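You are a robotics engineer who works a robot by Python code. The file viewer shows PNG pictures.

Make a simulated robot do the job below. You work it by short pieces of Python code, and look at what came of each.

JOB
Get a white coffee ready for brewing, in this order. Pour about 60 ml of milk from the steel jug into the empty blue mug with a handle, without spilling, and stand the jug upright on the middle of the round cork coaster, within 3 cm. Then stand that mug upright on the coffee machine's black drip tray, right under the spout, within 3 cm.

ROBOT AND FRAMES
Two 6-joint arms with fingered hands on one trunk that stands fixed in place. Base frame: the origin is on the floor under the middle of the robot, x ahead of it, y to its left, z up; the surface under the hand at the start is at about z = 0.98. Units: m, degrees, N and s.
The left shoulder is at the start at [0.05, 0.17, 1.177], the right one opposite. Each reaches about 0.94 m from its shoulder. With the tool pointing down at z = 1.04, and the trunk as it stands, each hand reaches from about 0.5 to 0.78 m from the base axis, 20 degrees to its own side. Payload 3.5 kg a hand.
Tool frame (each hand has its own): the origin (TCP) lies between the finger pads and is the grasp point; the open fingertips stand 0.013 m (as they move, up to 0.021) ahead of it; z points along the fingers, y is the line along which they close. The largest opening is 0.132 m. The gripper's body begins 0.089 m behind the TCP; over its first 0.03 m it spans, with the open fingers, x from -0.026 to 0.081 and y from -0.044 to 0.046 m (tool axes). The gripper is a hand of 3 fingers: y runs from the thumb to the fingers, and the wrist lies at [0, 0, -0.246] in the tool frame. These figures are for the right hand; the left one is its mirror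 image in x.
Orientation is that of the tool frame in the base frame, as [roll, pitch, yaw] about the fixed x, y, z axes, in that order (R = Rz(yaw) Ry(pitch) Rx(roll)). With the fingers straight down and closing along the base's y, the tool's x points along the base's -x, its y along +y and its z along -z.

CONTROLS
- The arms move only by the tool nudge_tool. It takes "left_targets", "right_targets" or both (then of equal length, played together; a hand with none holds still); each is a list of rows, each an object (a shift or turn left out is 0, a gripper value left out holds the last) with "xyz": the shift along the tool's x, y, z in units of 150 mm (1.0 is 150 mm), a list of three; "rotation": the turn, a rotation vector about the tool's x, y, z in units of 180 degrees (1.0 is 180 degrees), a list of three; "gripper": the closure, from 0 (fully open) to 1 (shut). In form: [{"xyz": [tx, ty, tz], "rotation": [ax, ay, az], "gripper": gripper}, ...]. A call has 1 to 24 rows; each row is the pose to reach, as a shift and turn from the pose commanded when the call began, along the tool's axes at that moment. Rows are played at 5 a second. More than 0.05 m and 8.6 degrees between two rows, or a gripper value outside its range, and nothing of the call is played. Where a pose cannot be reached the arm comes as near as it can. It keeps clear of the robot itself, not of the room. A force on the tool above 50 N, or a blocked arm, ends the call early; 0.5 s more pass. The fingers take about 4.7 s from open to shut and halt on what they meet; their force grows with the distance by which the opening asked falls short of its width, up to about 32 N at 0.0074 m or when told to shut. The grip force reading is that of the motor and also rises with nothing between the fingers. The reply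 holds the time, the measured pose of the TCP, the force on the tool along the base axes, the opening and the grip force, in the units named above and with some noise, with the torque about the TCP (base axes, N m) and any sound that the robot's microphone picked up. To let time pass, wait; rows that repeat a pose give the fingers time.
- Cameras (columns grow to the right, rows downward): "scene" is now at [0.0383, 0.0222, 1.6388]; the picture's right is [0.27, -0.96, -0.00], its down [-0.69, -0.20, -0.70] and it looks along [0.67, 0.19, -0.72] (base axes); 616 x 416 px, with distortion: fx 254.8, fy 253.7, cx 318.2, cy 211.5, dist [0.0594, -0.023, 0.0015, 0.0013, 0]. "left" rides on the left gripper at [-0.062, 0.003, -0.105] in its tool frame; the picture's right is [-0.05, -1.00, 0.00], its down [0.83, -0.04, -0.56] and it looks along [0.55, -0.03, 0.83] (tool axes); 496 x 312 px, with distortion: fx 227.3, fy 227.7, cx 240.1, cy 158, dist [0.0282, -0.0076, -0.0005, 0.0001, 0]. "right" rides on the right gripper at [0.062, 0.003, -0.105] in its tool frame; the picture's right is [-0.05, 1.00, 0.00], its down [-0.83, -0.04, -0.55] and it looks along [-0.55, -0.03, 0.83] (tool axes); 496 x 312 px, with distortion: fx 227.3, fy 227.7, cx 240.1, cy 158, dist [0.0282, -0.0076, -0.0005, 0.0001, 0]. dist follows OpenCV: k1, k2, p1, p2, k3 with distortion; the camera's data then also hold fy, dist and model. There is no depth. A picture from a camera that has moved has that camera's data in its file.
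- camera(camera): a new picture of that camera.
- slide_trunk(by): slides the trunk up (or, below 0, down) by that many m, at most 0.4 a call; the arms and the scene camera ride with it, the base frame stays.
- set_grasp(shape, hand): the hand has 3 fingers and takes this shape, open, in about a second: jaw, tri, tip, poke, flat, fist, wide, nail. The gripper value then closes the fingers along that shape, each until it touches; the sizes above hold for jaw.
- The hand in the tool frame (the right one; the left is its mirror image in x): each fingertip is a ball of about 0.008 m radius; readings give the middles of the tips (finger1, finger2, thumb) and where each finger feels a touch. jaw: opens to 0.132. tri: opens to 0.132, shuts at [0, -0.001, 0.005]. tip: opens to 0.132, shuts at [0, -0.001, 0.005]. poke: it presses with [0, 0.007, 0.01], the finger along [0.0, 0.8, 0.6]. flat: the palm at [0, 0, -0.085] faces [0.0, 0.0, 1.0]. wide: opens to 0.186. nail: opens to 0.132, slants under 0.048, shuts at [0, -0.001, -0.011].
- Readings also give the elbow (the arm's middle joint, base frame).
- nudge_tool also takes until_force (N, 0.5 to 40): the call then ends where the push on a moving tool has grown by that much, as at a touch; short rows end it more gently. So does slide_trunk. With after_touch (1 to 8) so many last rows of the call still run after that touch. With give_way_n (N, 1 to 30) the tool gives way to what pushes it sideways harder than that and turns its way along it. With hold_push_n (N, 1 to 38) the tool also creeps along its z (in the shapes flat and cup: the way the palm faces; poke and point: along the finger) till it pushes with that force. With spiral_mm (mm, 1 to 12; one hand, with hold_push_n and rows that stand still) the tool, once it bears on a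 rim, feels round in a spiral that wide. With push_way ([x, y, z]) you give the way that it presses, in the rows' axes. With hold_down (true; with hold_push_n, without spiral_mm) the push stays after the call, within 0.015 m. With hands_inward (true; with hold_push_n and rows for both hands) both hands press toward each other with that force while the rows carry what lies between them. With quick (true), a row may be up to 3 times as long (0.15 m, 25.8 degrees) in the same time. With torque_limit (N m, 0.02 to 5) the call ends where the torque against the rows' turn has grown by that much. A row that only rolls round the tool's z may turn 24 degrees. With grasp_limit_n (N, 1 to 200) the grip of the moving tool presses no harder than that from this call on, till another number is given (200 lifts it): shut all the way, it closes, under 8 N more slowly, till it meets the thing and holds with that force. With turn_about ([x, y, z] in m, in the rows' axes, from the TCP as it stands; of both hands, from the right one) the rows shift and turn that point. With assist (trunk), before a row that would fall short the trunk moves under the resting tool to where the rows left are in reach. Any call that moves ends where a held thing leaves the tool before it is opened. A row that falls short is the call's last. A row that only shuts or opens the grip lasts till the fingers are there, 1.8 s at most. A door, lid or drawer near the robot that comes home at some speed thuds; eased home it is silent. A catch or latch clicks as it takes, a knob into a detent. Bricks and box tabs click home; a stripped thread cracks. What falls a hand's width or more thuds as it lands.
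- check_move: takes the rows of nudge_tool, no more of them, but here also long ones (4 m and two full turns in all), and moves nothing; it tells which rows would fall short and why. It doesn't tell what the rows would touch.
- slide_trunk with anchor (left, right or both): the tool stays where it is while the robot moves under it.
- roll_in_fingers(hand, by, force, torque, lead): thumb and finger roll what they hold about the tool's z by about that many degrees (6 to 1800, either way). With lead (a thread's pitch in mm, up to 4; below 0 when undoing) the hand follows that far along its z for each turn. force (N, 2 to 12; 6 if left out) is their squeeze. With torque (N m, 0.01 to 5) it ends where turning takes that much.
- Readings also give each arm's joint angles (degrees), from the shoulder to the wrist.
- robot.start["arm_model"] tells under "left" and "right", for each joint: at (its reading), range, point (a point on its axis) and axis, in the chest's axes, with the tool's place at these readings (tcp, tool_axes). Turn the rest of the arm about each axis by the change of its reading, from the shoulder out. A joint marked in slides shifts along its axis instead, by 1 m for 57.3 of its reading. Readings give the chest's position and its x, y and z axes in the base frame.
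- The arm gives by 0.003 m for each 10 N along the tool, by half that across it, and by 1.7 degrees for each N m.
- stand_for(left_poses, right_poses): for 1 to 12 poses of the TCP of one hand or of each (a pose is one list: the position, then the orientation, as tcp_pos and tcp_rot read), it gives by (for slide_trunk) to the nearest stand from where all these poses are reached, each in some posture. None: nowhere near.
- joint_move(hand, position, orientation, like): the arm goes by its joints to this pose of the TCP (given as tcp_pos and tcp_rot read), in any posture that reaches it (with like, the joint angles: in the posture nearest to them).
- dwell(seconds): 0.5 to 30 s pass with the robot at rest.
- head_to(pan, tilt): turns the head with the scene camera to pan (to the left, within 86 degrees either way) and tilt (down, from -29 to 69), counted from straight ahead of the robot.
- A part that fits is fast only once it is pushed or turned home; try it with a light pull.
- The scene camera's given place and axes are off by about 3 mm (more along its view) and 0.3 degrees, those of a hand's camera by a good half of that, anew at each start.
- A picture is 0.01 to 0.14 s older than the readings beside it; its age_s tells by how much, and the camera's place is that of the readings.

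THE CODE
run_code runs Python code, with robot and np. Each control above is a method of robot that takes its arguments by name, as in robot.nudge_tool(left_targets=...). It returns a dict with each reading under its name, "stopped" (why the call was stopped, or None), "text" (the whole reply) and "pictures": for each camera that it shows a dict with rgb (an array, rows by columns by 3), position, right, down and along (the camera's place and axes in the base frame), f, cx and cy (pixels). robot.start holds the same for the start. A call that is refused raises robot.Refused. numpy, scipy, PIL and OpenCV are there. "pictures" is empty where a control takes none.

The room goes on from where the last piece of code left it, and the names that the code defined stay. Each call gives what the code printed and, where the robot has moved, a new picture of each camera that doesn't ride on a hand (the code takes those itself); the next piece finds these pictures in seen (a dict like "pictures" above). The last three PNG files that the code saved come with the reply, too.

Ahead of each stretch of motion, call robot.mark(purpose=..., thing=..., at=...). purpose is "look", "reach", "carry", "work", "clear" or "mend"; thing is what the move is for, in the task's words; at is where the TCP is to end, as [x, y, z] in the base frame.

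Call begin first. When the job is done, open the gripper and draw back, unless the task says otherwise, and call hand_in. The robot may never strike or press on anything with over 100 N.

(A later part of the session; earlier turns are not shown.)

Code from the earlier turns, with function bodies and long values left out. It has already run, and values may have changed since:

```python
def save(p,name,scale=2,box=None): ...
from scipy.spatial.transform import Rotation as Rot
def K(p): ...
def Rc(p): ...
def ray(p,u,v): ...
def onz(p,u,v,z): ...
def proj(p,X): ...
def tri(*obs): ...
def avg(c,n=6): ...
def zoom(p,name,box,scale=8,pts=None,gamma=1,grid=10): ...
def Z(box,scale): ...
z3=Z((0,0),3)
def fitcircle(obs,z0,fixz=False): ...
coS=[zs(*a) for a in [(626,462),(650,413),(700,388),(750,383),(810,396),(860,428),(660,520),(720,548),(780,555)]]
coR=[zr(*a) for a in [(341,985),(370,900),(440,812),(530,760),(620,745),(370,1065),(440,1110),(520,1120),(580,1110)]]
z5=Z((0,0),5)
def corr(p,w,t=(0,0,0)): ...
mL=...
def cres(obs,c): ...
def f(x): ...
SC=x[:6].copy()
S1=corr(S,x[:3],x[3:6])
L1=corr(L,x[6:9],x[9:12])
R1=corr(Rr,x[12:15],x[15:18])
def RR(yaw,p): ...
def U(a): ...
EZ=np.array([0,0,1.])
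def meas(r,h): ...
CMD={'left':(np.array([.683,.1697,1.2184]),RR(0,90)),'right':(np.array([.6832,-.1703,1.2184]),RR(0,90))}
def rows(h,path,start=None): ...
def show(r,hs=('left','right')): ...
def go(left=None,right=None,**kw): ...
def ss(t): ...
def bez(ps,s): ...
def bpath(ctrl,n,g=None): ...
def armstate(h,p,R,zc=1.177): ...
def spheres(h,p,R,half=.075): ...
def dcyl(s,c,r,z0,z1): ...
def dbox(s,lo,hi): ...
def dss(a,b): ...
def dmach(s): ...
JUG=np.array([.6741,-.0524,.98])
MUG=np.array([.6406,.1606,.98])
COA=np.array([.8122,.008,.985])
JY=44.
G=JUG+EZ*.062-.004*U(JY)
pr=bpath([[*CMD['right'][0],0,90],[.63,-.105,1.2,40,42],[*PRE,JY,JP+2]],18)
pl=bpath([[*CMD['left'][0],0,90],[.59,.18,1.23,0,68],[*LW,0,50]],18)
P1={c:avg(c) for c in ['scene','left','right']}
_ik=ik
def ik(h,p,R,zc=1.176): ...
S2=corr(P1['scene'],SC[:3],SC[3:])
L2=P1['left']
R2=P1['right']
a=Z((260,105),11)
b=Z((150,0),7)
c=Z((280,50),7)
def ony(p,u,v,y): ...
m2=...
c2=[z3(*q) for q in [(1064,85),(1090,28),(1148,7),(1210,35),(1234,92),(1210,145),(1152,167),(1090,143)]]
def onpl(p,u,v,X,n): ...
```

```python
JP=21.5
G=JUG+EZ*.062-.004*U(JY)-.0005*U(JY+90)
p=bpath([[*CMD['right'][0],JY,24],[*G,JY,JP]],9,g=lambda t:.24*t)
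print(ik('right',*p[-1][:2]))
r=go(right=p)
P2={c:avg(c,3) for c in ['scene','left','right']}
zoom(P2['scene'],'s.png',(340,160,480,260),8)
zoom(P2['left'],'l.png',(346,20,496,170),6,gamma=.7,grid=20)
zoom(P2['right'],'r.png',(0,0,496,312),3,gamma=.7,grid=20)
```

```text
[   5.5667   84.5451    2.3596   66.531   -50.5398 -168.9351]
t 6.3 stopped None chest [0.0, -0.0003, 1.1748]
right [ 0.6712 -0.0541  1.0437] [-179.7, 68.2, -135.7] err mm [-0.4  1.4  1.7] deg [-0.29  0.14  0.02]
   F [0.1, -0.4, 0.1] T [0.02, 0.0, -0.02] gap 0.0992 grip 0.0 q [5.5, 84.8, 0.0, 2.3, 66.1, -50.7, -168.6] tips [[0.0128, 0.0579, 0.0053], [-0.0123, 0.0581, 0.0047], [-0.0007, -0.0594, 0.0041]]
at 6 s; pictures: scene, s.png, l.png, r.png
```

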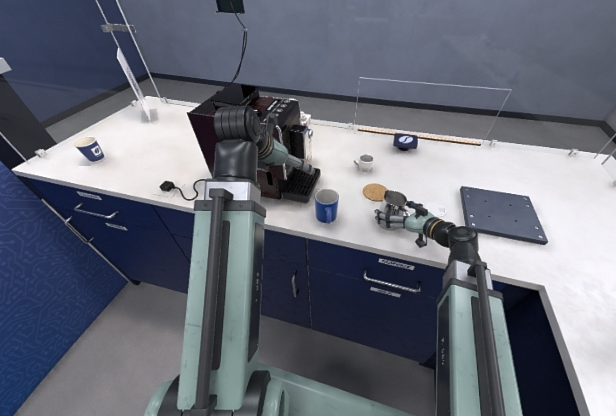

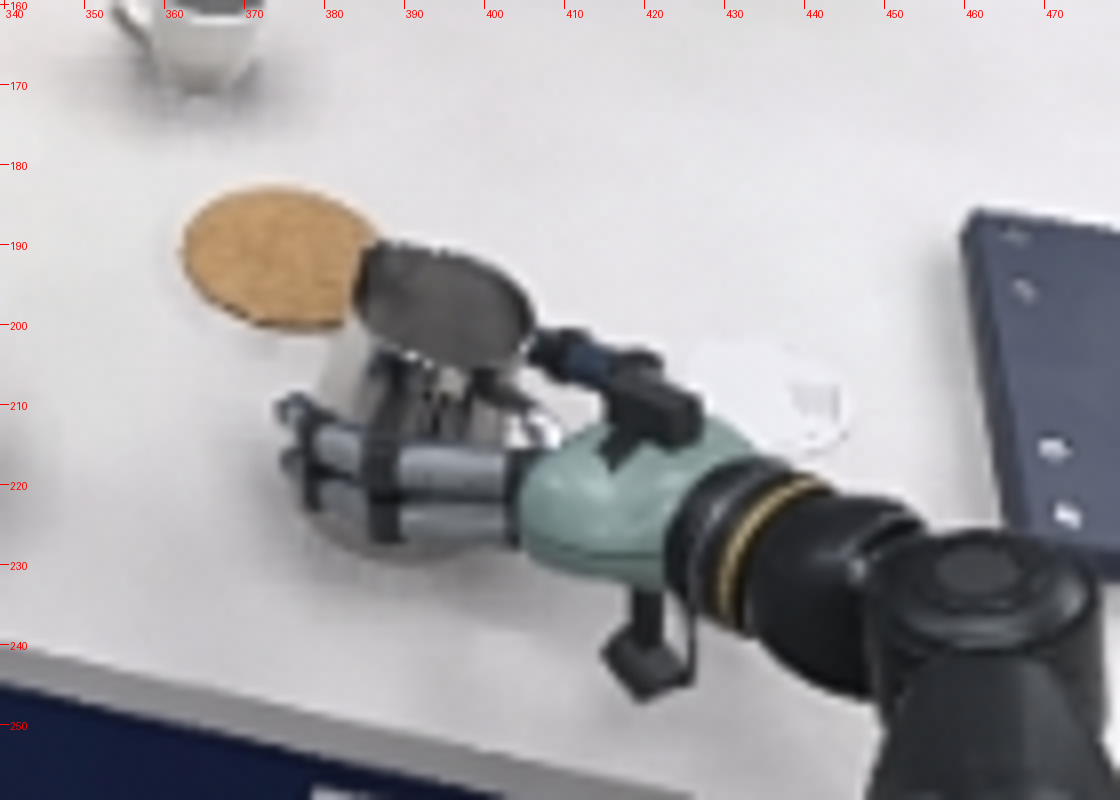

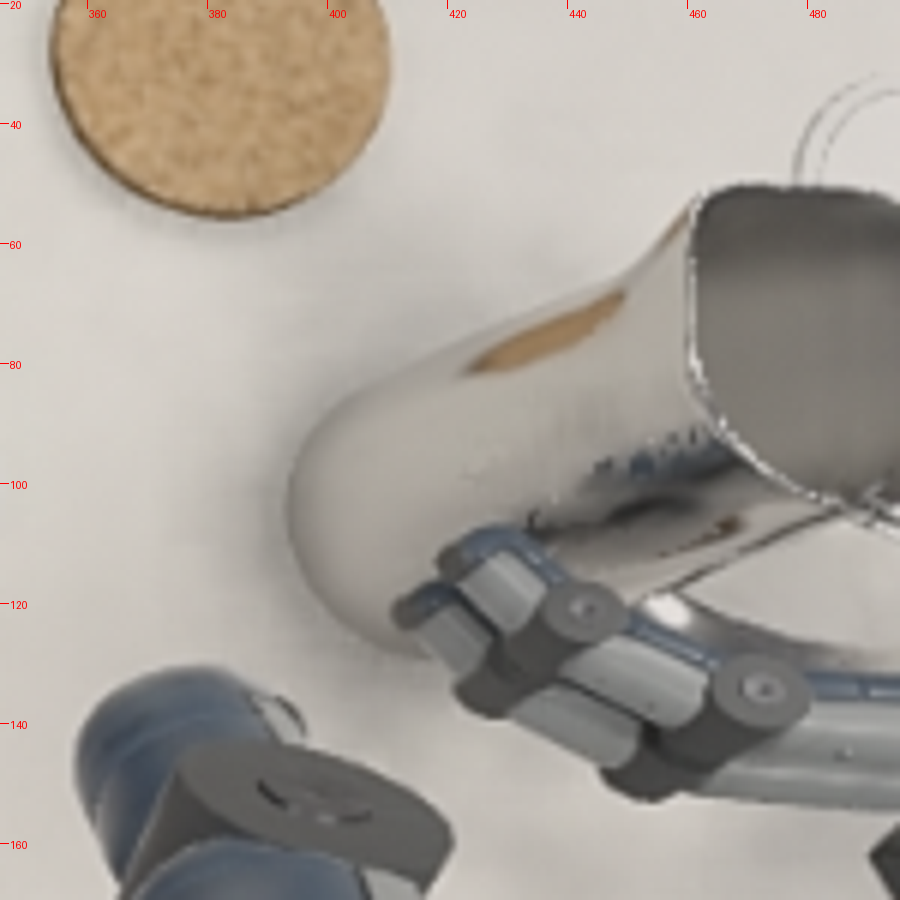

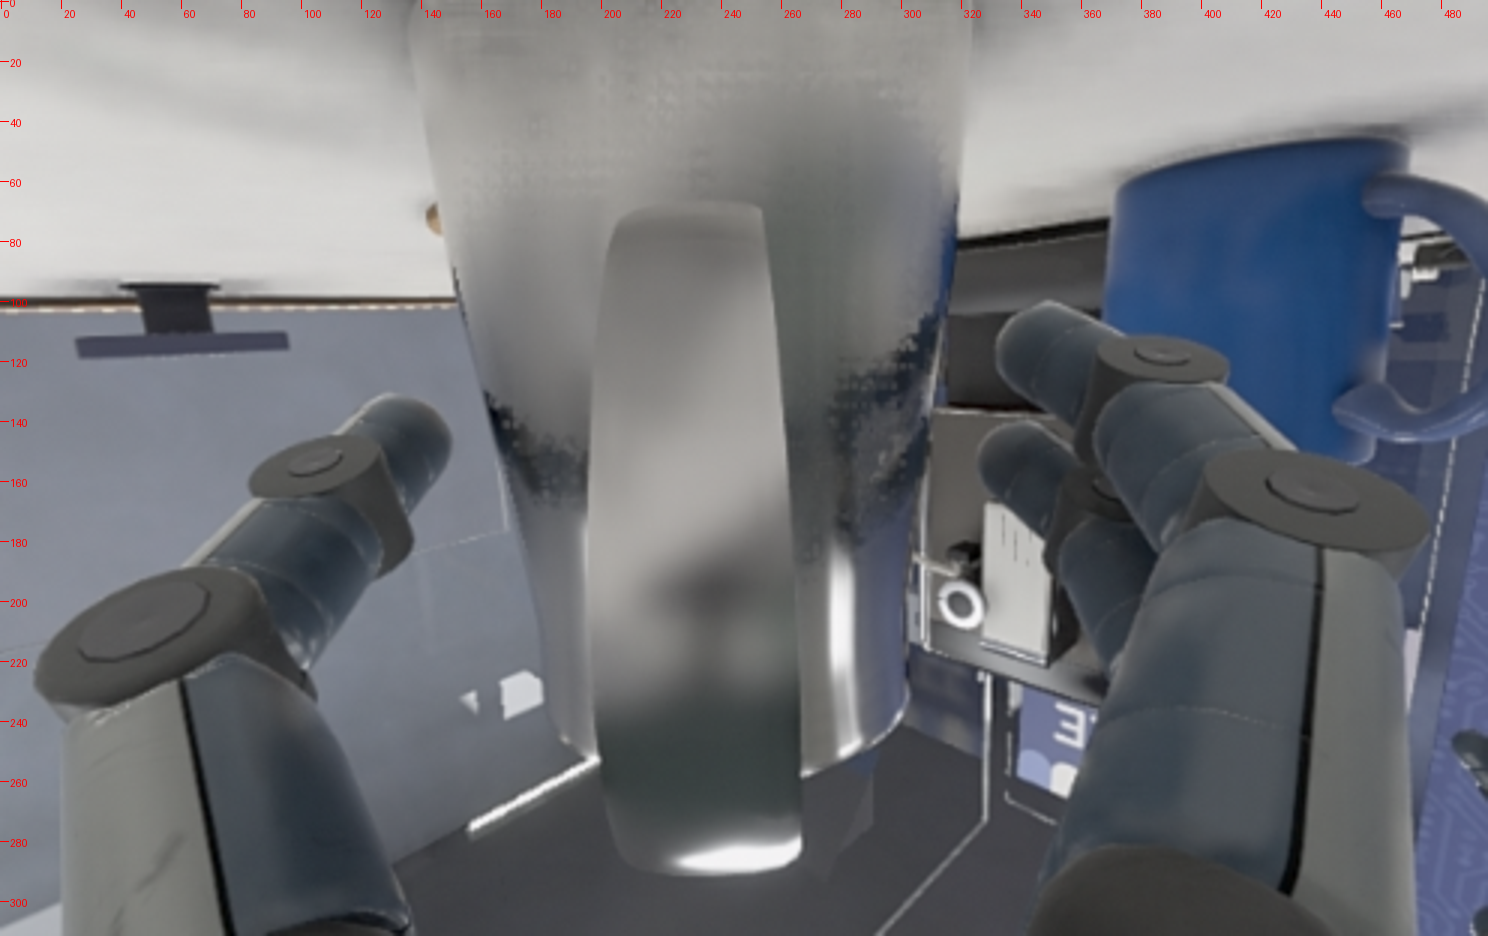

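```python
r=go(right=[(*CMD['right'],1.0)])
print(r['text'])
P3={c:avg(c,3) for c in ['left','right']}
zoom(P3['left'],'l.png',(346,20,496,170),6,gamma=.7,grid=20)
zoom(P3['right'],'r.png',(0,0,496,312),3,gamma=.7,grid=20)
```

```text
t 8.2 stopped None chest [0.0, -0.0002, 1.1748]
right [ 0.6714 -0.0541  1.0437] [-179.7, 68.2, -135.7] err mm [-0.2  1.4  1.7] deg [-0.29  0.14  0.02]
   F [0.1, 1.3, -0.2] T [-0.02, 0.03, 0.06] gap 0.0689 grip 32.0 q [5.5, 84.8, 0.0, 2.3, 66.1, -50.7, -168.5] tips [[0.0123, 0.0429, 0.0052], [-0.0124, 0.0409, 0.0055], [0.0004, -0.0445, 0.0039]]
time: 8.2
left_tcp_pos: [0.5492, 0.2613, 1.2407]
left_tcp_rot: [180.0, 40.0, 179.9]
left_ft_force: [0.1, 0.1, -0.1]
left_mean force: [0.13, -0.11, -0.02]
left_ft_torque: [-0.03, -0.01, 0.03]
left_finger_gap: 0.1318
left_grip_force: 0.0
left_shape: jaw
left_fingertips: [[-0.0111, 0.0749, 0.0046], [0.0116, 0.0736, 0.0048], [-0.0002, -0.075, 0.0046]]
left_joint angles: [14.8, 125.7, 0.0, 0.8, 9.5, -86.8, 77.9]
left_elbow: [0.3129, 0.24, 1.3699]
right_tcp_pos: [0.6714, -0.0541, 1.0437]
right_tcp_rot: [-179.7, 68.2, -135.7]
right_ft_force: [0.1, 1.3, -0.2]
right_mean force: [0.04, 0.4, -0.1]
right_ft_torque: [-0.02, 0.03, 0.06]
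right_finger_gap: 0.0689
right_grip_force: 32.0
right_shape: jaw
right_fingertips: [[0.0123, 0.0429, 0.0052], [-0.0124, 0.0409, 0.0055], [0.0004, -0.0445, 0.0039]]
right_touch: [[0.0122, 0.0384, 0.0064], [-0.0111, 0.0357, 0.0036], [0.0013, -0.0395, 0.0019]]
right_joint angles: [5.5, 84.8, 0.0, 2.3, 66.1, -50.7, -168.5]
right_elbow: [0.4049, -0.2067, 1.144]
right joints allow a turn about the tool's z of: [340.0, 0.0]
trunk travel left (down, up): [-0.662, 0.048]
chest position: [0.0, -0.0002, 1.1748]
chest axes: [[1.0, 0.0, 0.0], [0.0, 1.0, -0.0001], [0.0, 0.0001, 1.0]]
head pan, tilt: [15.9, 45.7]
at 8 s; pictures: scene, l.png, r.png
```

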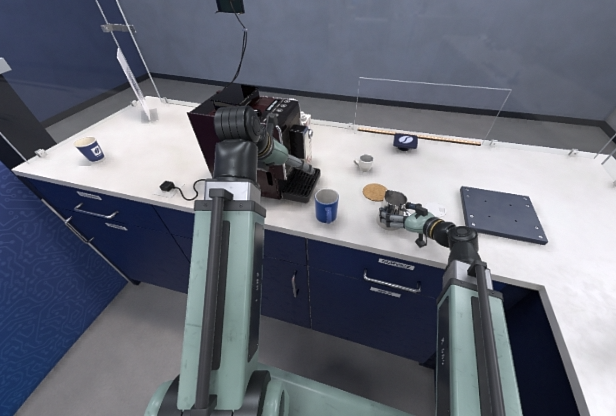

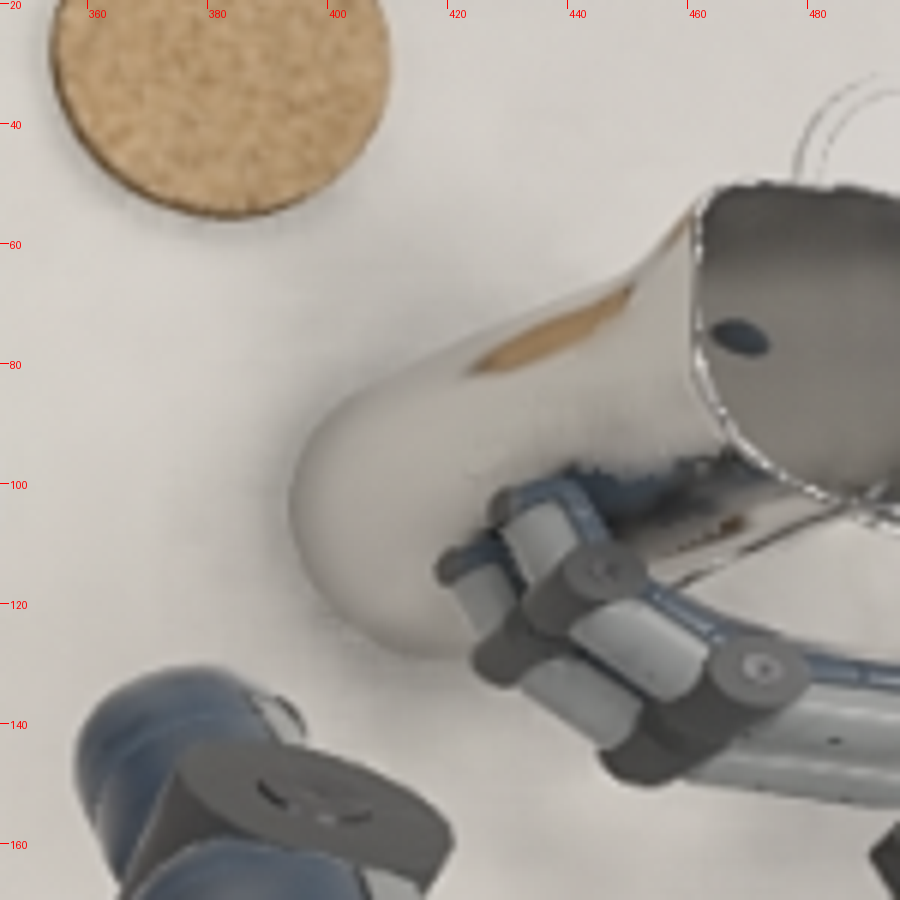

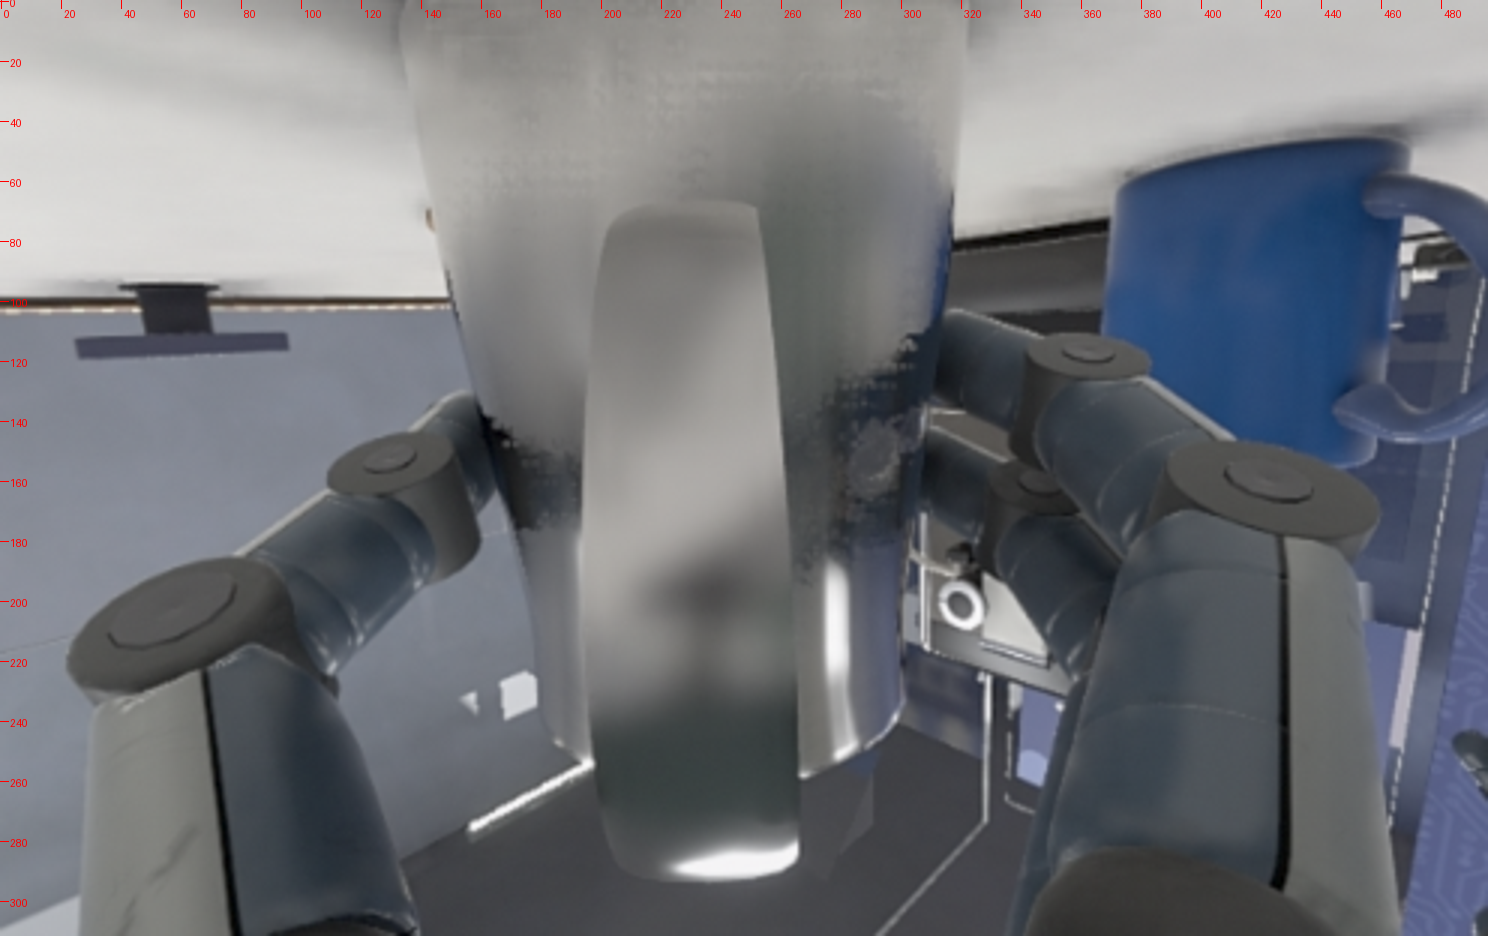

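```python
pg,Rg=meas(r,'right'); CG=(CMD['right'][0].copy(),CMD['right'][1].copy())
JUGn=JUG-.0006*U(JY+90)
LIP0=JUGn+.0442*U(JY)+EZ*.109
lipT=Rg.T@(LIP0-pg); print('lip in tool',lipT)
def jr(h): return .043+(.0345-.043)*min(h/.1,1)
jp_=[JUGn+jr(h)*U(a_)+EZ*h for h in np.linspace(0,.109,23) for a_ in range(0,360,10)]+[LIP0,LIP0-.004*U(JY)-.008*EZ]
jugT=(np.array(jp_)-pg)@Rg
def lippose(lip,yaw,tilt):
    R=RR(yaw,JP+tilt); return np.array(lip)-R@lipT,R
def jugpts(p,R): return np.c_[jugT@R.T+p,np.zeros(len(jugT))]
PY=86.
l0=CG[0]+CG[1]@lipT
l1=MUG-.022*U(PY)+EZ*(.094+.038)
ctrl=[[*l0,JY,0],[*(l0+EZ*.05),JY,0],[.655,.07,1.14,62,20],[*l1,PY-2,46]]
path=[]
for i in range(1,23):
    v=bez(ctrl,ss(i/22)); p,R=lippose(v[:3],v[3],v[4]); path.append((p,R))
    j=jugpts(p,R); s=spheres('right',p,R,.045)
    print(np.round(v,3),np.round(ik('right',p,R),1),'low %.3f mug %.3f left %.3f'%(j[:,2].min(),dcyl(j,MUG,.0405,.98,1.074),dss(s,spheres('left',*CMD['left']))))
print(robot.check_move(right_targets=rows('right',path))['text'])
for t in (55,65,75,80,85):
    p,R=lippose(MUG-.013*U(PY)+EZ*.116,PY,t); s=spheres('right',p,R,.045)
    print(t,p,np.round(ik('right',p,R),1),'mug %.3f left %.3f mach %.3f'%(dcyl(jugpts(p,R),MUG,.0405,.98,1.074),dss(s,spheres('left',*CMD['left'])),dmach(s)))
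    print(robot.check_move(right_targets=rows('right',path[1::2]+[(p,R)]))['text'].split('\n')[0])
```

```text
lip in tool [-0.0596 -0.0014  0.0271]
[ 0.706 -0.024  1.088 44.002  0.002] [   5.6   84.7    2.4   66.4  -50.6 -168.8] low 0.979 mug 0.134 left 0.263
[ 0.706 -0.024  1.091 44.029  0.032] [   5.6   85.     2.3   66.2  -50.7 -168.4] low 0.982 mug 0.134 left 0.261
[ 0.706 -0.023  1.095 44.137  0.152] [   5.5   85.5    2.3   65.6  -51.1 -167.7] low 0.986 mug 0.133 left 0.258
[ 0.705 -0.022  1.1   44.401  0.446] [   5.4   86.3    2.3   64.7  -51.6 -166.7] low 0.991 mug 0.132 left 0.254
[ 0.704 -0.019  1.105 44.902  1.005] [   5.3   87.3    2.3   63.5  -52.5 -165.3] low 0.996 mug 0.131 left 0.249
[ 0.702 -0.015  1.11  45.715  1.915] [   5.    88.5    2.4   61.7  -53.8 -163.6] low 1.001 mug 0.128 left 0.242
[ 0.699 -0.009  1.116 46.9    3.244] [   4.7   90.     2.5   59.6  -55.6 -161.7] low 1.007 mug 0.124 left 0.234
[ 0.695 -0.002  1.12  48.497  5.039] [   4.1   91.6    2.6   57.   -58.  -159.6] low 1.012 mug 0.119 left 0.226
[ 0.69   0.008  1.124 50.518  7.318] [   3.4   93.4    2.9   54.2  -60.9 -157.5] low 1.016 mug 0.114 left 0.216
[ 0.685  0.019  1.127 52.949 10.069] [   2.5   95.2    3.3   51.1  -64.3 -155.5] low 1.020 mug 0.106 left 0.205
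[ 0.679  0.032  1.129 55.75  13.25 ] [   1.3   97.1    3.8   48.   -68.1 -153.9] low 1.023 mug 0.096 left 0.195
[ 0.673  0.045  1.13  58.856 16.792] [  -0.1   98.8    4.4   44.8  -72.1 -152.6] low 1.026 mug 0.087 left 0.184
[ 0.666  0.059  1.13  62.182 20.601] [  -1.7  100.4    5.2   41.7  -76.2 -151.8] low 1.028 mug 0.078 left 0.174
[ 0.661  0.073  1.129 65.629 24.565] [  -3.6  101.8    6.1   38.5  -80.2 -151.3] low 1.030 mug 0.068 left 0.165
[ 0.655  0.087  1.127 69.086 28.558] [  -5.5  103.     7.    35.3  -83.9 -151.3] low 1.031 mug 0.059 left 0.155
[ 0.651  0.099  1.124 72.436 32.445] [  -7.5  103.9    7.9   32.3  -87.3 -151.7] low 1.033 mug 0.050 left 0.146
[ 0.647  0.111  1.121 75.562 36.088] [  -9.4  104.6    8.7   29.4  -90.2 -152.3] low 1.034 mug 0.042 left 0.137
[ 0.644  0.12   1.119 78.348 39.348] [ -11.1  105.     9.5   26.7  -92.6 -153. ] low 1.035 mug 0.035 left 0.129
[ 0.642  0.128  1.116 80.686 42.092] [ -12.6  105.4   10.2   24.4  -94.4 -153.8] low 1.036 mug 0.029 left 0.122
[ 0.64   0.134  1.114 82.469 44.193] [ -13.7  105.5   10.7   22.7  -95.8 -154.5] low 1.036 mug 0.025 left 0.117
[ 0.639  0.137  1.113 83.604 45.532] [ -14.5  105.6   11.    21.5  -96.6 -154.9] low 1.037 mug 0.022 left 0.113
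[ 0.639  0.139  1.112 84.    46.   ] [ -14.7  105.7   11.1   21.1  -96.8 -155.1] low 1.037 mug 0.022 left 0.112
every row is in reach
right fingertips at the last pose, as now bent (base frame): [[0.586, 0.069, 1.106], [0.591, 0.091, 1.116], [0.675, 0.071, 1.112]]
55 [0.6339 0.0836 1.1084] [ -18.7  105.7   12.4   12.6 -100.1 -154.5] mug 0.010 left 0.093 mach 0.169
every row is in reach
65 [0.6341 0.0867 1.1194] [ -22.5  106.7   13.7    3.2 -105.1 -152.6] mug 0.016 left 0.074 mach 0.165
every row is in reach
75 [0.6344 0.0917 1.1297] [ -26.3  106.9   15.1   -6.  -110.  -151.6] mug 0.022 left 0.056 mach 0.138
every row is in reach
80 [0.6346 0.0948 1.1345] [ -28.1  106.7   15.8  -10.5 -112.5 -151.5] mug 0.022 left 0.048 mach 0.117
every row is in reach
85 [0.6349 0.0984 1.1389] [ -29.8  106.3   16.5  -15.1 -114.9 -151.5] mug 0.022 left 0.034 mach 0.094
right hand would fall short: row 12 (row 12: joint 3, 5 at its end (1 is at the shoulder); short by 0.005 m and 4.0 degrees; no clear posture reaches the last pose from here; it does with the tool turned by [-2.0, -29.0, 9.0] degrees about the base axes; with assist the robot looks for a place from which the rows are in reach)
at 8 s; pictures: scene
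```

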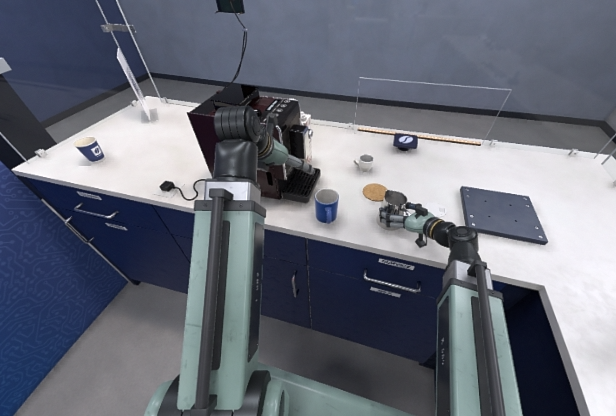

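```python
ctrl=[[*l0,JY,0],[*(l0+EZ*.055),JY,0],[.655,.07,1.145,62,17],[*(l1+EZ*.002),PY-2,43]]
path=[]
for i in range(1,23):
    v=bez(ctrl,ss(i/22)); path.append(lippose(v[:3],v[3],v[4]))
LV=v.copy()
robot.mark(purpose='carry',thing='steel jug',at=path[-1][0].tolist())
r=go(right=path)
print(r['text'])
P4={c:avg(c,4) for c in ['left','right']}
zoom(P4['left'],'l.png',(260,20,460,170),7,gamma=.8,grid=20)
zoom(P4['right'],'r.png',(0,0,496,312),3,gamma=.7,grid=20)
```

```text
t 13.4 stopped None chest [0.0003, 0.0, 1.1747]
right [0.6302 0.0744 1.1128] [180.0, 25.4, -96.1] err mm [-0.7  0.7 -0. ] deg [-0.1   0.01 -0.1 ]
   F [-0.1, 0.0, -2.8] T [0.02, 0.02, 0.03] gap 0.0686 grip 32.3 q [-13.6, 105.3, 0.0, 10.7, 24.0, -95.7, -155.8] tips [[0.0123, 0.0429, 0.0052], [-0.0124, 0.0398, 0.005], [0.0004, -0.0445, 0.0039]]
time: 13.4
left_tcp_pos: [0.551, 0.2608, 1.2413]
left_tcp_rot: [180.0, 40.0, 179.9]
left_ft_force: [0.5, 0.0, -0.3]
left_ft_torque: [-0.01, 0.02, 0.01]
left_finger_gap: 0.1318
left_grip_force: 0.0
left_shape: jaw
left_fingertips: [[-0.0111, 0.0749, 0.0046], [0.0116, 0.0736, 0.0048], [-0.0002, -0.075, 0.0046]]
left_joint angles: [14.9, 125.7, 0.0, 0.8, 9.5, -86.8, 77.8]
left_elbow: [0.3149, 0.2396, 1.374]
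right_tcp_pos: [0.6302, 0.0744, 1.1128]
right_tcp_rot: [180.0, 25.4, -96.1]
right_ft_force: [-0.1, 0.0, -2.8]
right_ft_torque: [0.02, 0.02, 0.03]
right_finger_gap: 0.0686
right_grip_force: 32.3
right_shape: jaw
right_fingertips: [[0.0123, 0.0429, 0.0052], [-0.0124, 0.0398, 0.005], [0.0004, -0.0445, 0.0039]]
right_touch: [[0.0101, 0.038, 0.0058], [-0.0112, 0.0362, 0.0037], [0.001, -0.0403, 0.0024]]
right_joint angles: [-13.6, 105.3, 0.0, 10.7, 24.0, -95.7, -155.8]
right_elbow: [0.525, -0.0554, 1.3092]
right joints allow a turn about the tool's z of: [320.0, -10.0]
trunk travel left (down, up): [-0.662, 0.048]
chest position: [0.0003, 0.0, 1.1747]
chest axes: [[1.0, 0.0, -0.0003], [0.0, 1.0, -0.0003], [0.0003, 0.0003, 1.0]]
head pan, tilt: [15.9, 45.7]
at 13 s; pictures: scene, l.png, r.png
```

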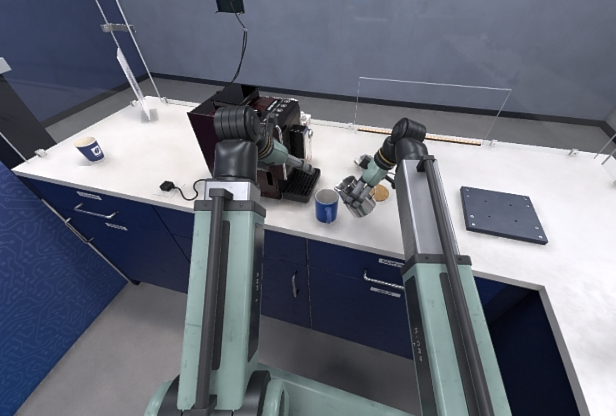

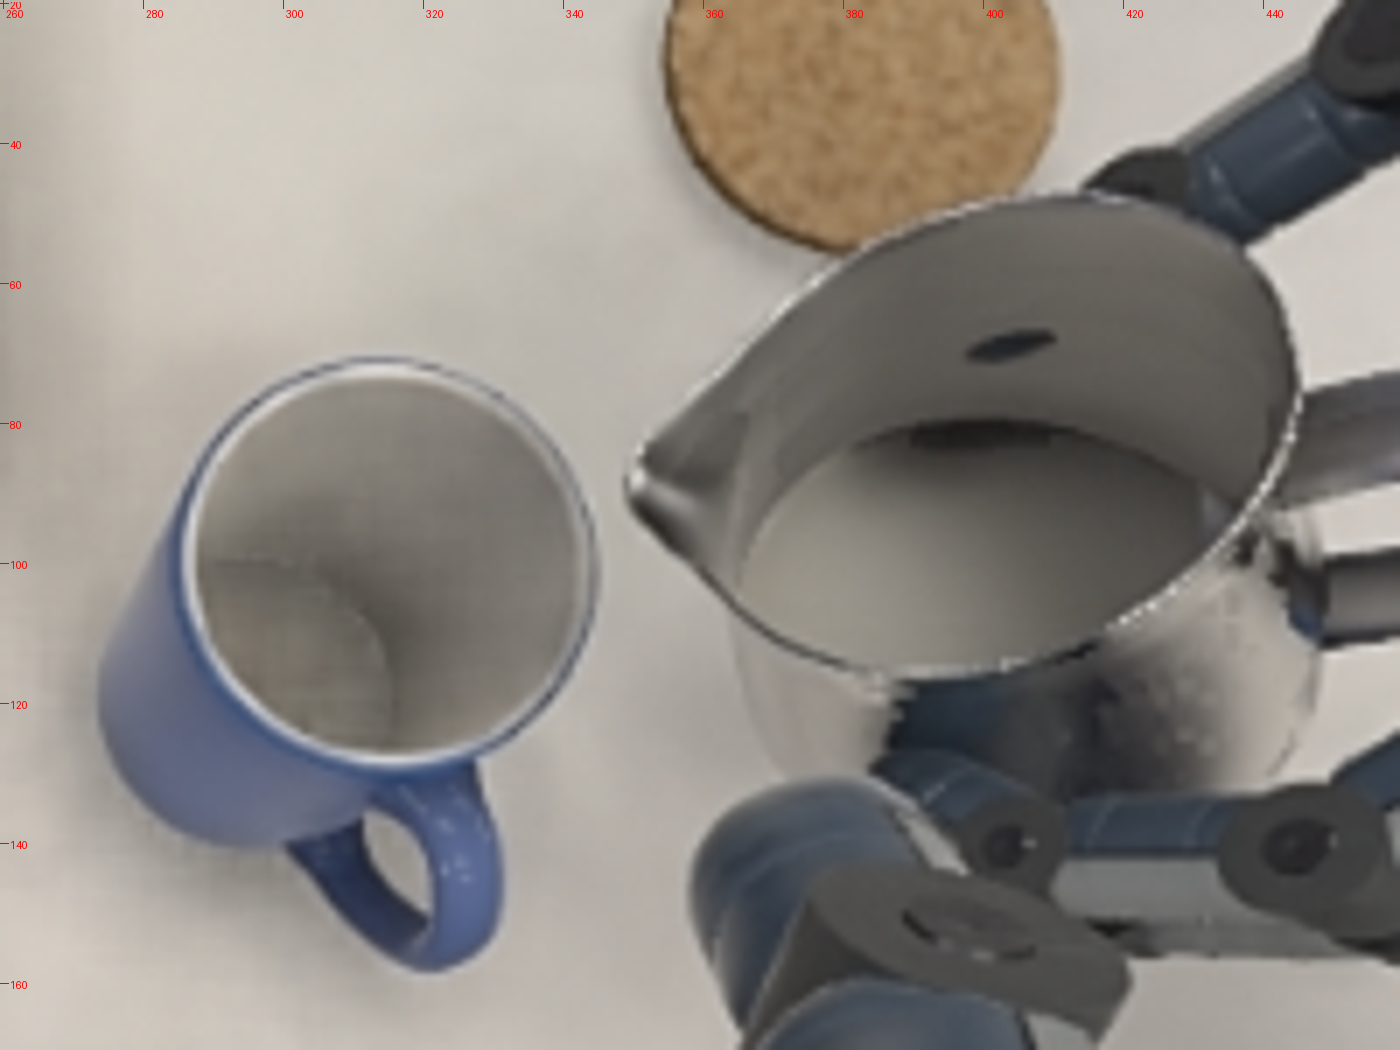

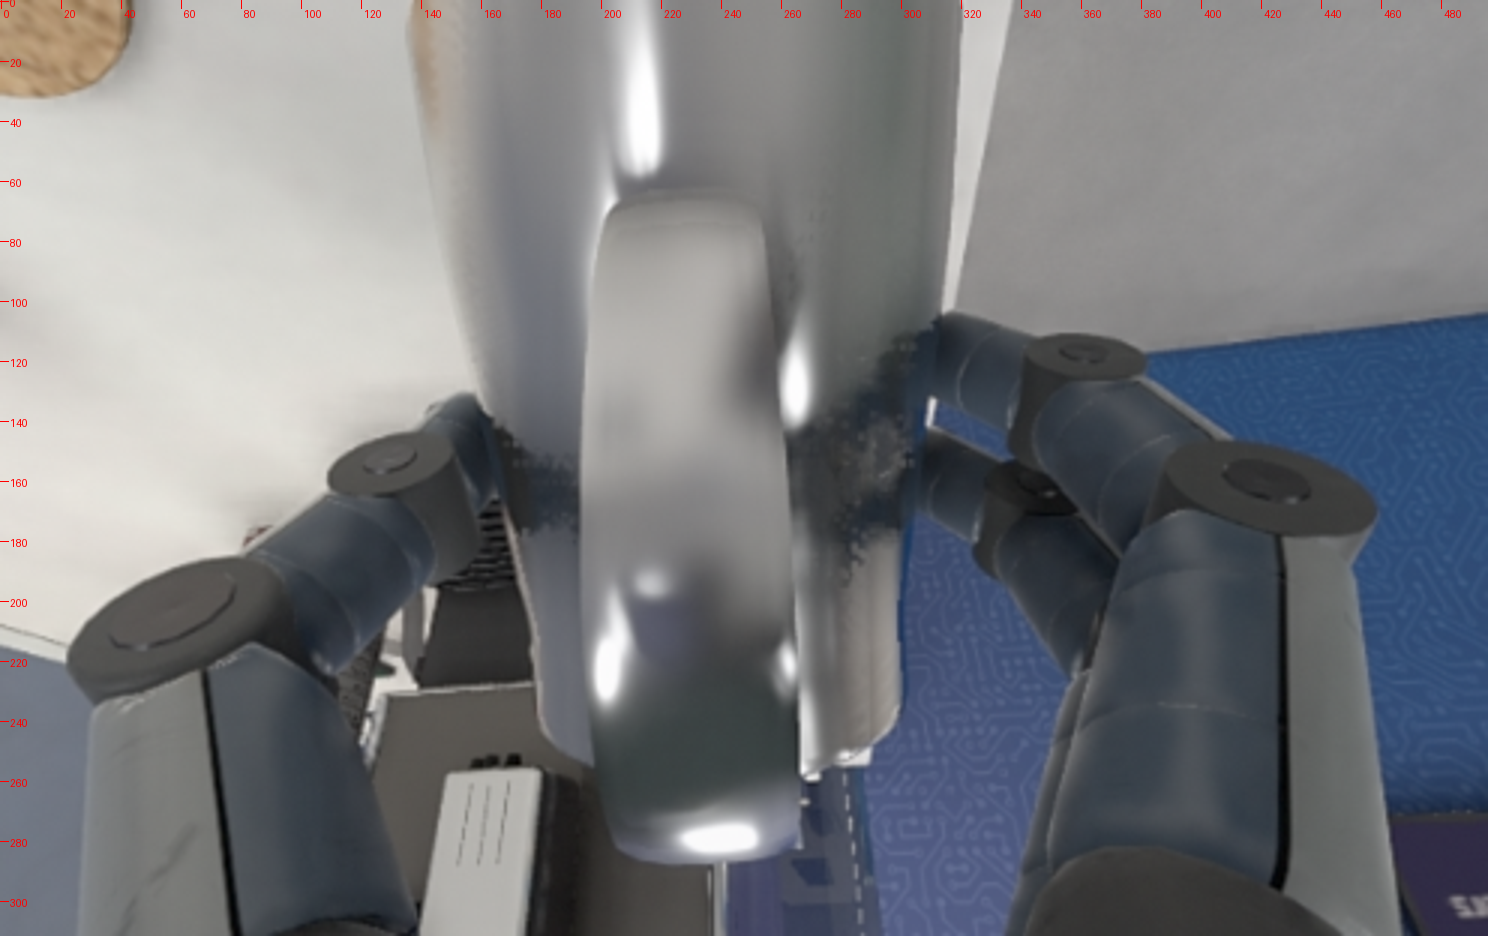

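```python
L4,R4=P4['left'],P4['right']; pm,Rm=meas(r,'right')
d=Z((260,20),7)
Rj0=np.array([U(JY),U(JY+90),EZ]).T   # jug axes at the grasp
RjT=Rg.T@Rj0; pjT=Rg.T@(JUGn-pg)
def jugframe(p,R): return p+R@pjT,R@RjT
pj,Rj=jugframe(pm,Rm)
rim=[pj+Rj@(.0347*U(a_)+EZ*.109) for a_ in range(0,360,8)]+[pm+Rm@lipT]
edge=[d(*q) for q in [(742,580),(760,520),(810,470),(880,436),(970,419),(1060,424),(1140,448),(1200,485)]]
def rin(h): return .0418+(.0337-.0418)*h/.109
def lev(z):
    o=[]
    for uv in edge:
        q=Rj.T@(onz(L4,*uv,z)-pj); o.append(np.hypot(q[0],q[1])-rin(q[2]))
    return np.array(o)
def vol(Rj,pj,z,rf=rin,h0=.002):
    g=np.mgrid[-.045:.045:.001,-.045:.045:.001,h0+.0005:.109:.001].reshape(3,-1).T
    g=g[np.hypot(g[:,0],g[:,1])<rf(g[:,2])]; return np.clip((z-(g@Rj[2]+pj[2]))/.001+.5,0,1).sum()*1e-3
for z in np.arange(1.075,1.1,.003): print(round(z,3),np.round(lev(z)*1e3,1),vol(Rj,pj,z))
zoom(L4,'l.png',(260,20,460,170),7,gamma=.8,grid=20,pts=rim+[MUG+.0402*U(a_)+EZ*.094 for a_ in range(0,360,10)]+[MUG+.033*U(a_)+EZ*.01 for a_ in range(0,360,20)])
zoom(R4,'r.png',(110,170,210,300),9,gamma=.6)
for t in range(56,90,2):
    R_=Rot.from_euler('y',t,degrees=True).as_matrix()
    print(t,'true lip %.0f'%vol(R_,np.zeros(3),max((R_@[.0442,0,.109])[2],(R_@[rin(.085),0,.085])[2])),'round rim %.0f'%vol(R_,np.zeros(3),(R_@[.0337,0,.109])[2]))
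```

```text
1.075 [0.9 2.7 3.5 4.  4.4 4.3 3.4 1.5] 80.80839179653061
1.078 [0.1 1.6 2.1 2.5 2.8 2.9 2.1 0.5] 95.84730418975492
1.081 [-0.6  0.5  0.8  1.   1.3  1.4  0.9 -0.5] 112.03228473885477
1.084 [-1.3 -0.6 -0.6 -0.6 -0.3 -0.  -0.3 -1.5] 129.27055562180973
1.087 [-1.9 -1.6 -1.9 -2.1 -1.8 -1.5 -1.6 -2.4] 147.4076280295488
1.09 [-2.5 -2.6 -3.3 -3.6 -3.4 -2.9 -2.7 -3.3] 166.29021075307128
1.093 [-3.  -3.5 -4.6 -5.1 -4.9 -4.3 -3.9 -4.2] 185.65393604757332
1.096 [-3.5 -4.5 -5.9 -6.7 -6.5 -5.7 -5.  -5. ] 205.03253876606095
1.099 [-3.9 -5.3 -7.1 -8.2 -8.  -7.1 -6.1 -5.8] 224.10275380481033
56 true lip 200 round rim 267
58 true lip 181 round rim 248
60 true lip 161 round rim 229
62 true lip 143 round rim 211
64 true lip 125 round rim 192
66 true lip 109 round rim 174
68 true lip 93 round rim 157
70 true lip 78 round rim 140
72 true lip 68 round rim 124
74 true lip 59 round rim 108
76 true lip 51 round rim 93
78 true lip 43 round rim 79
80 true lip 35 round rim 65
82 true lip 28 round rim 52
84 true lip 22 round rim 40
86 true lip 16 round rim 29
88 true lip 11 round rim 20
at 13 s; pictures: l.png, r.png
```

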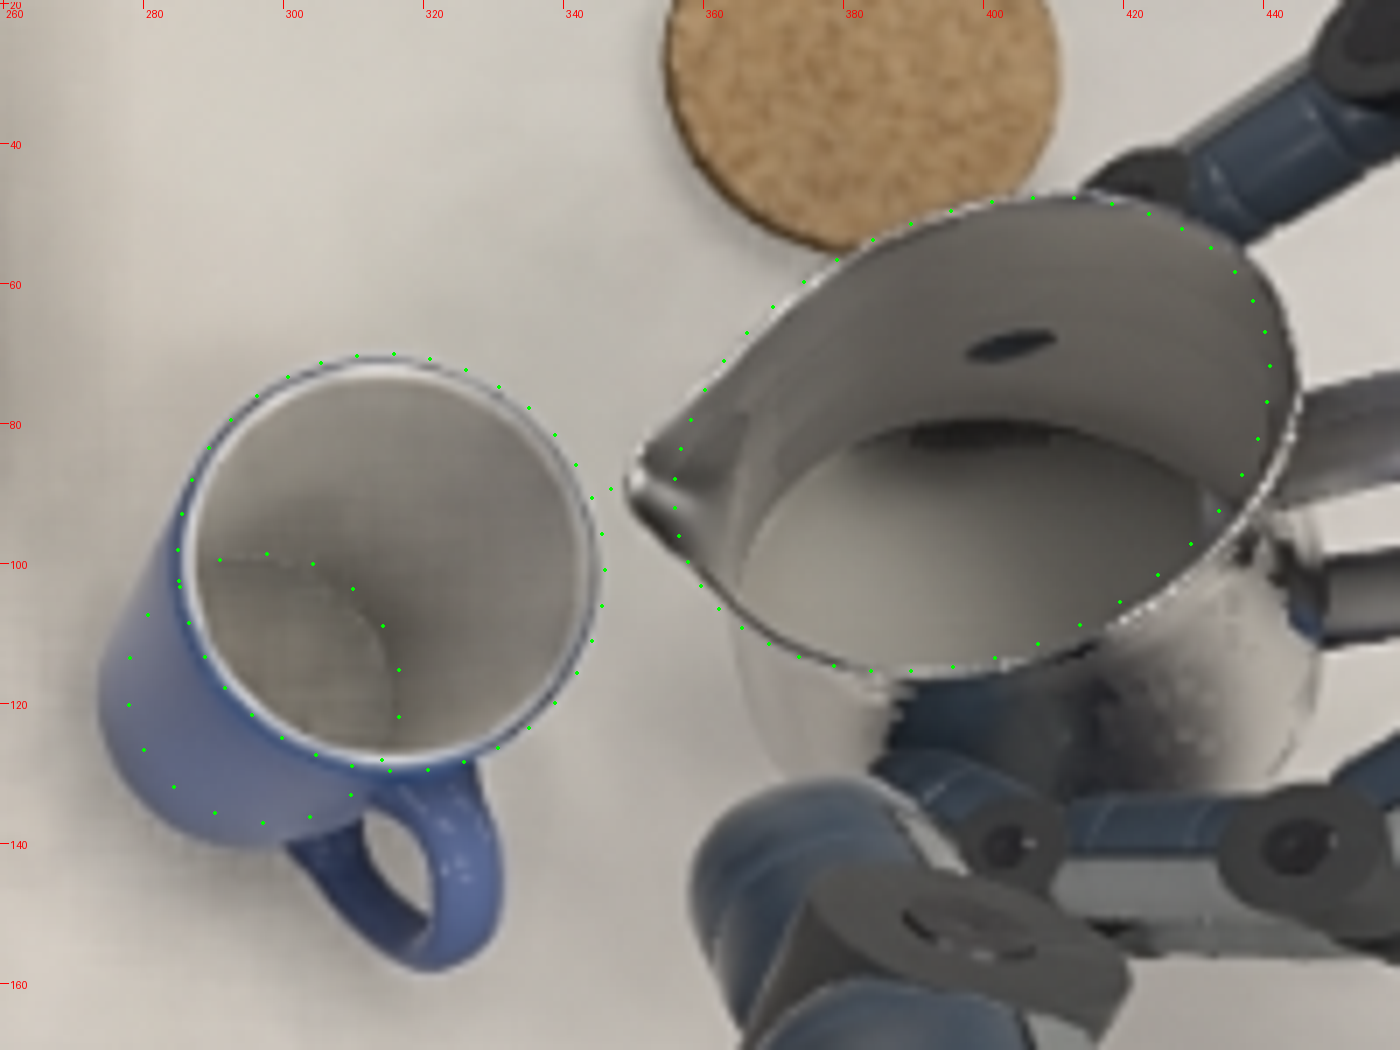

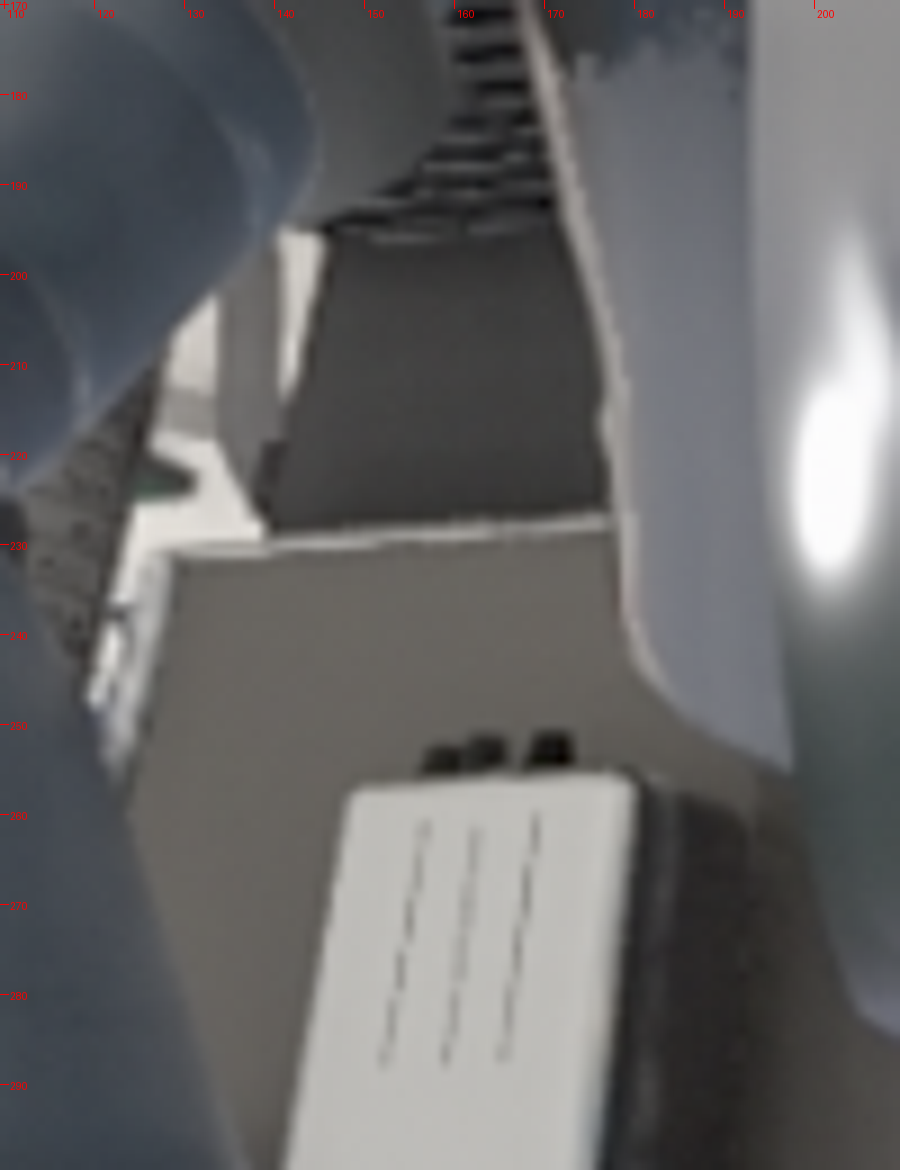

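```python
LP=MUG-.009*U(PY)+EZ*(.094+.023)
robot.mark(purpose='work',thing='pour about 60 ml of milk from the steel jug into the blue mug',at=lippose(LP,PY,76)[0].tolist())
path=[]
for i in range(1,11):
    v=bez([LV,[*LP,PY,59]],ss(i/10)); path.append(lippose(v[:3],v[3],v[4]))
print([round(dcyl(jugpts(*q),MUG,.0405,.98,1.074),3) for q in path])
LV=v.copy()
r=go(right=path)
W0=robot.dwell(seconds=2.5); print(W0['right_mean force'],W0['left_mean force'],W0['right_ft_torque'],[k for k in W0])
P5={c:avg(c,4) for c in ['left','right']}
pm,Rm=meas(W0,'right'); pj,Rj=jugframe(pm,Rm)
zoom(P5['left'],'l.png',(260,20,460,170),7,gamma=.8,grid=20,pts=[pj+Rj@(.0347*U(a_)+EZ*.109) for a_ in range(0,360,8)]+[pm+Rm@lipT])
zoom(P5['right'],'r.png',(0,0,496,312),3,gamma=.7,grid=20)
```

```text
[np.float64(0.02), np.float64(0.02), np.float64(0.019), np.float64(0.017), np.float64(0.016), np.float64(0.014), np.float64(0.013), np.float64(0.012), np.float64(0.011), np.float64(0.011)]
t 15.6 stopped None chest [0.0003, 0.0001, 1.1747]
right [0.6339 0.0884 1.1157] [-179.9, 9.7, -94.1] err mm [-0.3 -0.2  1.8] deg [ 0.19 -0.11 -0.12]
   F [-0.3, -1.1, -3.3] T [0.04, 0.02, 0.0] gap 0.0686 grip 31.9 q [-20.4, 106.5, 0.0, 12.9, 9.0, -102.2, -153.2] tips [[0.0123, 0.0429, 0.0052], [-0.0124, 0.0398, 0.005], [0.0004, -0.0445, 0.0039]]
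[0.04, 0.02, -3.28] [0.03, 0.08, -0.22] [0.03, 0.0, 0.03] ['stopped', 'text', 'time', 'left_tcp_pos', 'left_tcp_rot', 'left_ft_force', 'left_mean force', 'left_ft_torque', 'left_finger_gap', 'left_grip_force', 'left_shape', 'left_fingertips', 'left_joint angles', 'left_elbow', 'right_tcp_pos', 'right_tcp_rot', 'right_ft_force', 'right_mean force', 'right_ft_torque', 'right_finger_gap', 'right_grip_force', 'right_shape', 'right_fingertips', 'right_touch', 'right_joint angles', 'right_elbow', 'trunk travel left (down, up)', 'chest position', 'chest axes', 'head pan, tilt', 'pictures']
at 18 s; pictures: scene, l.png, r.png
```

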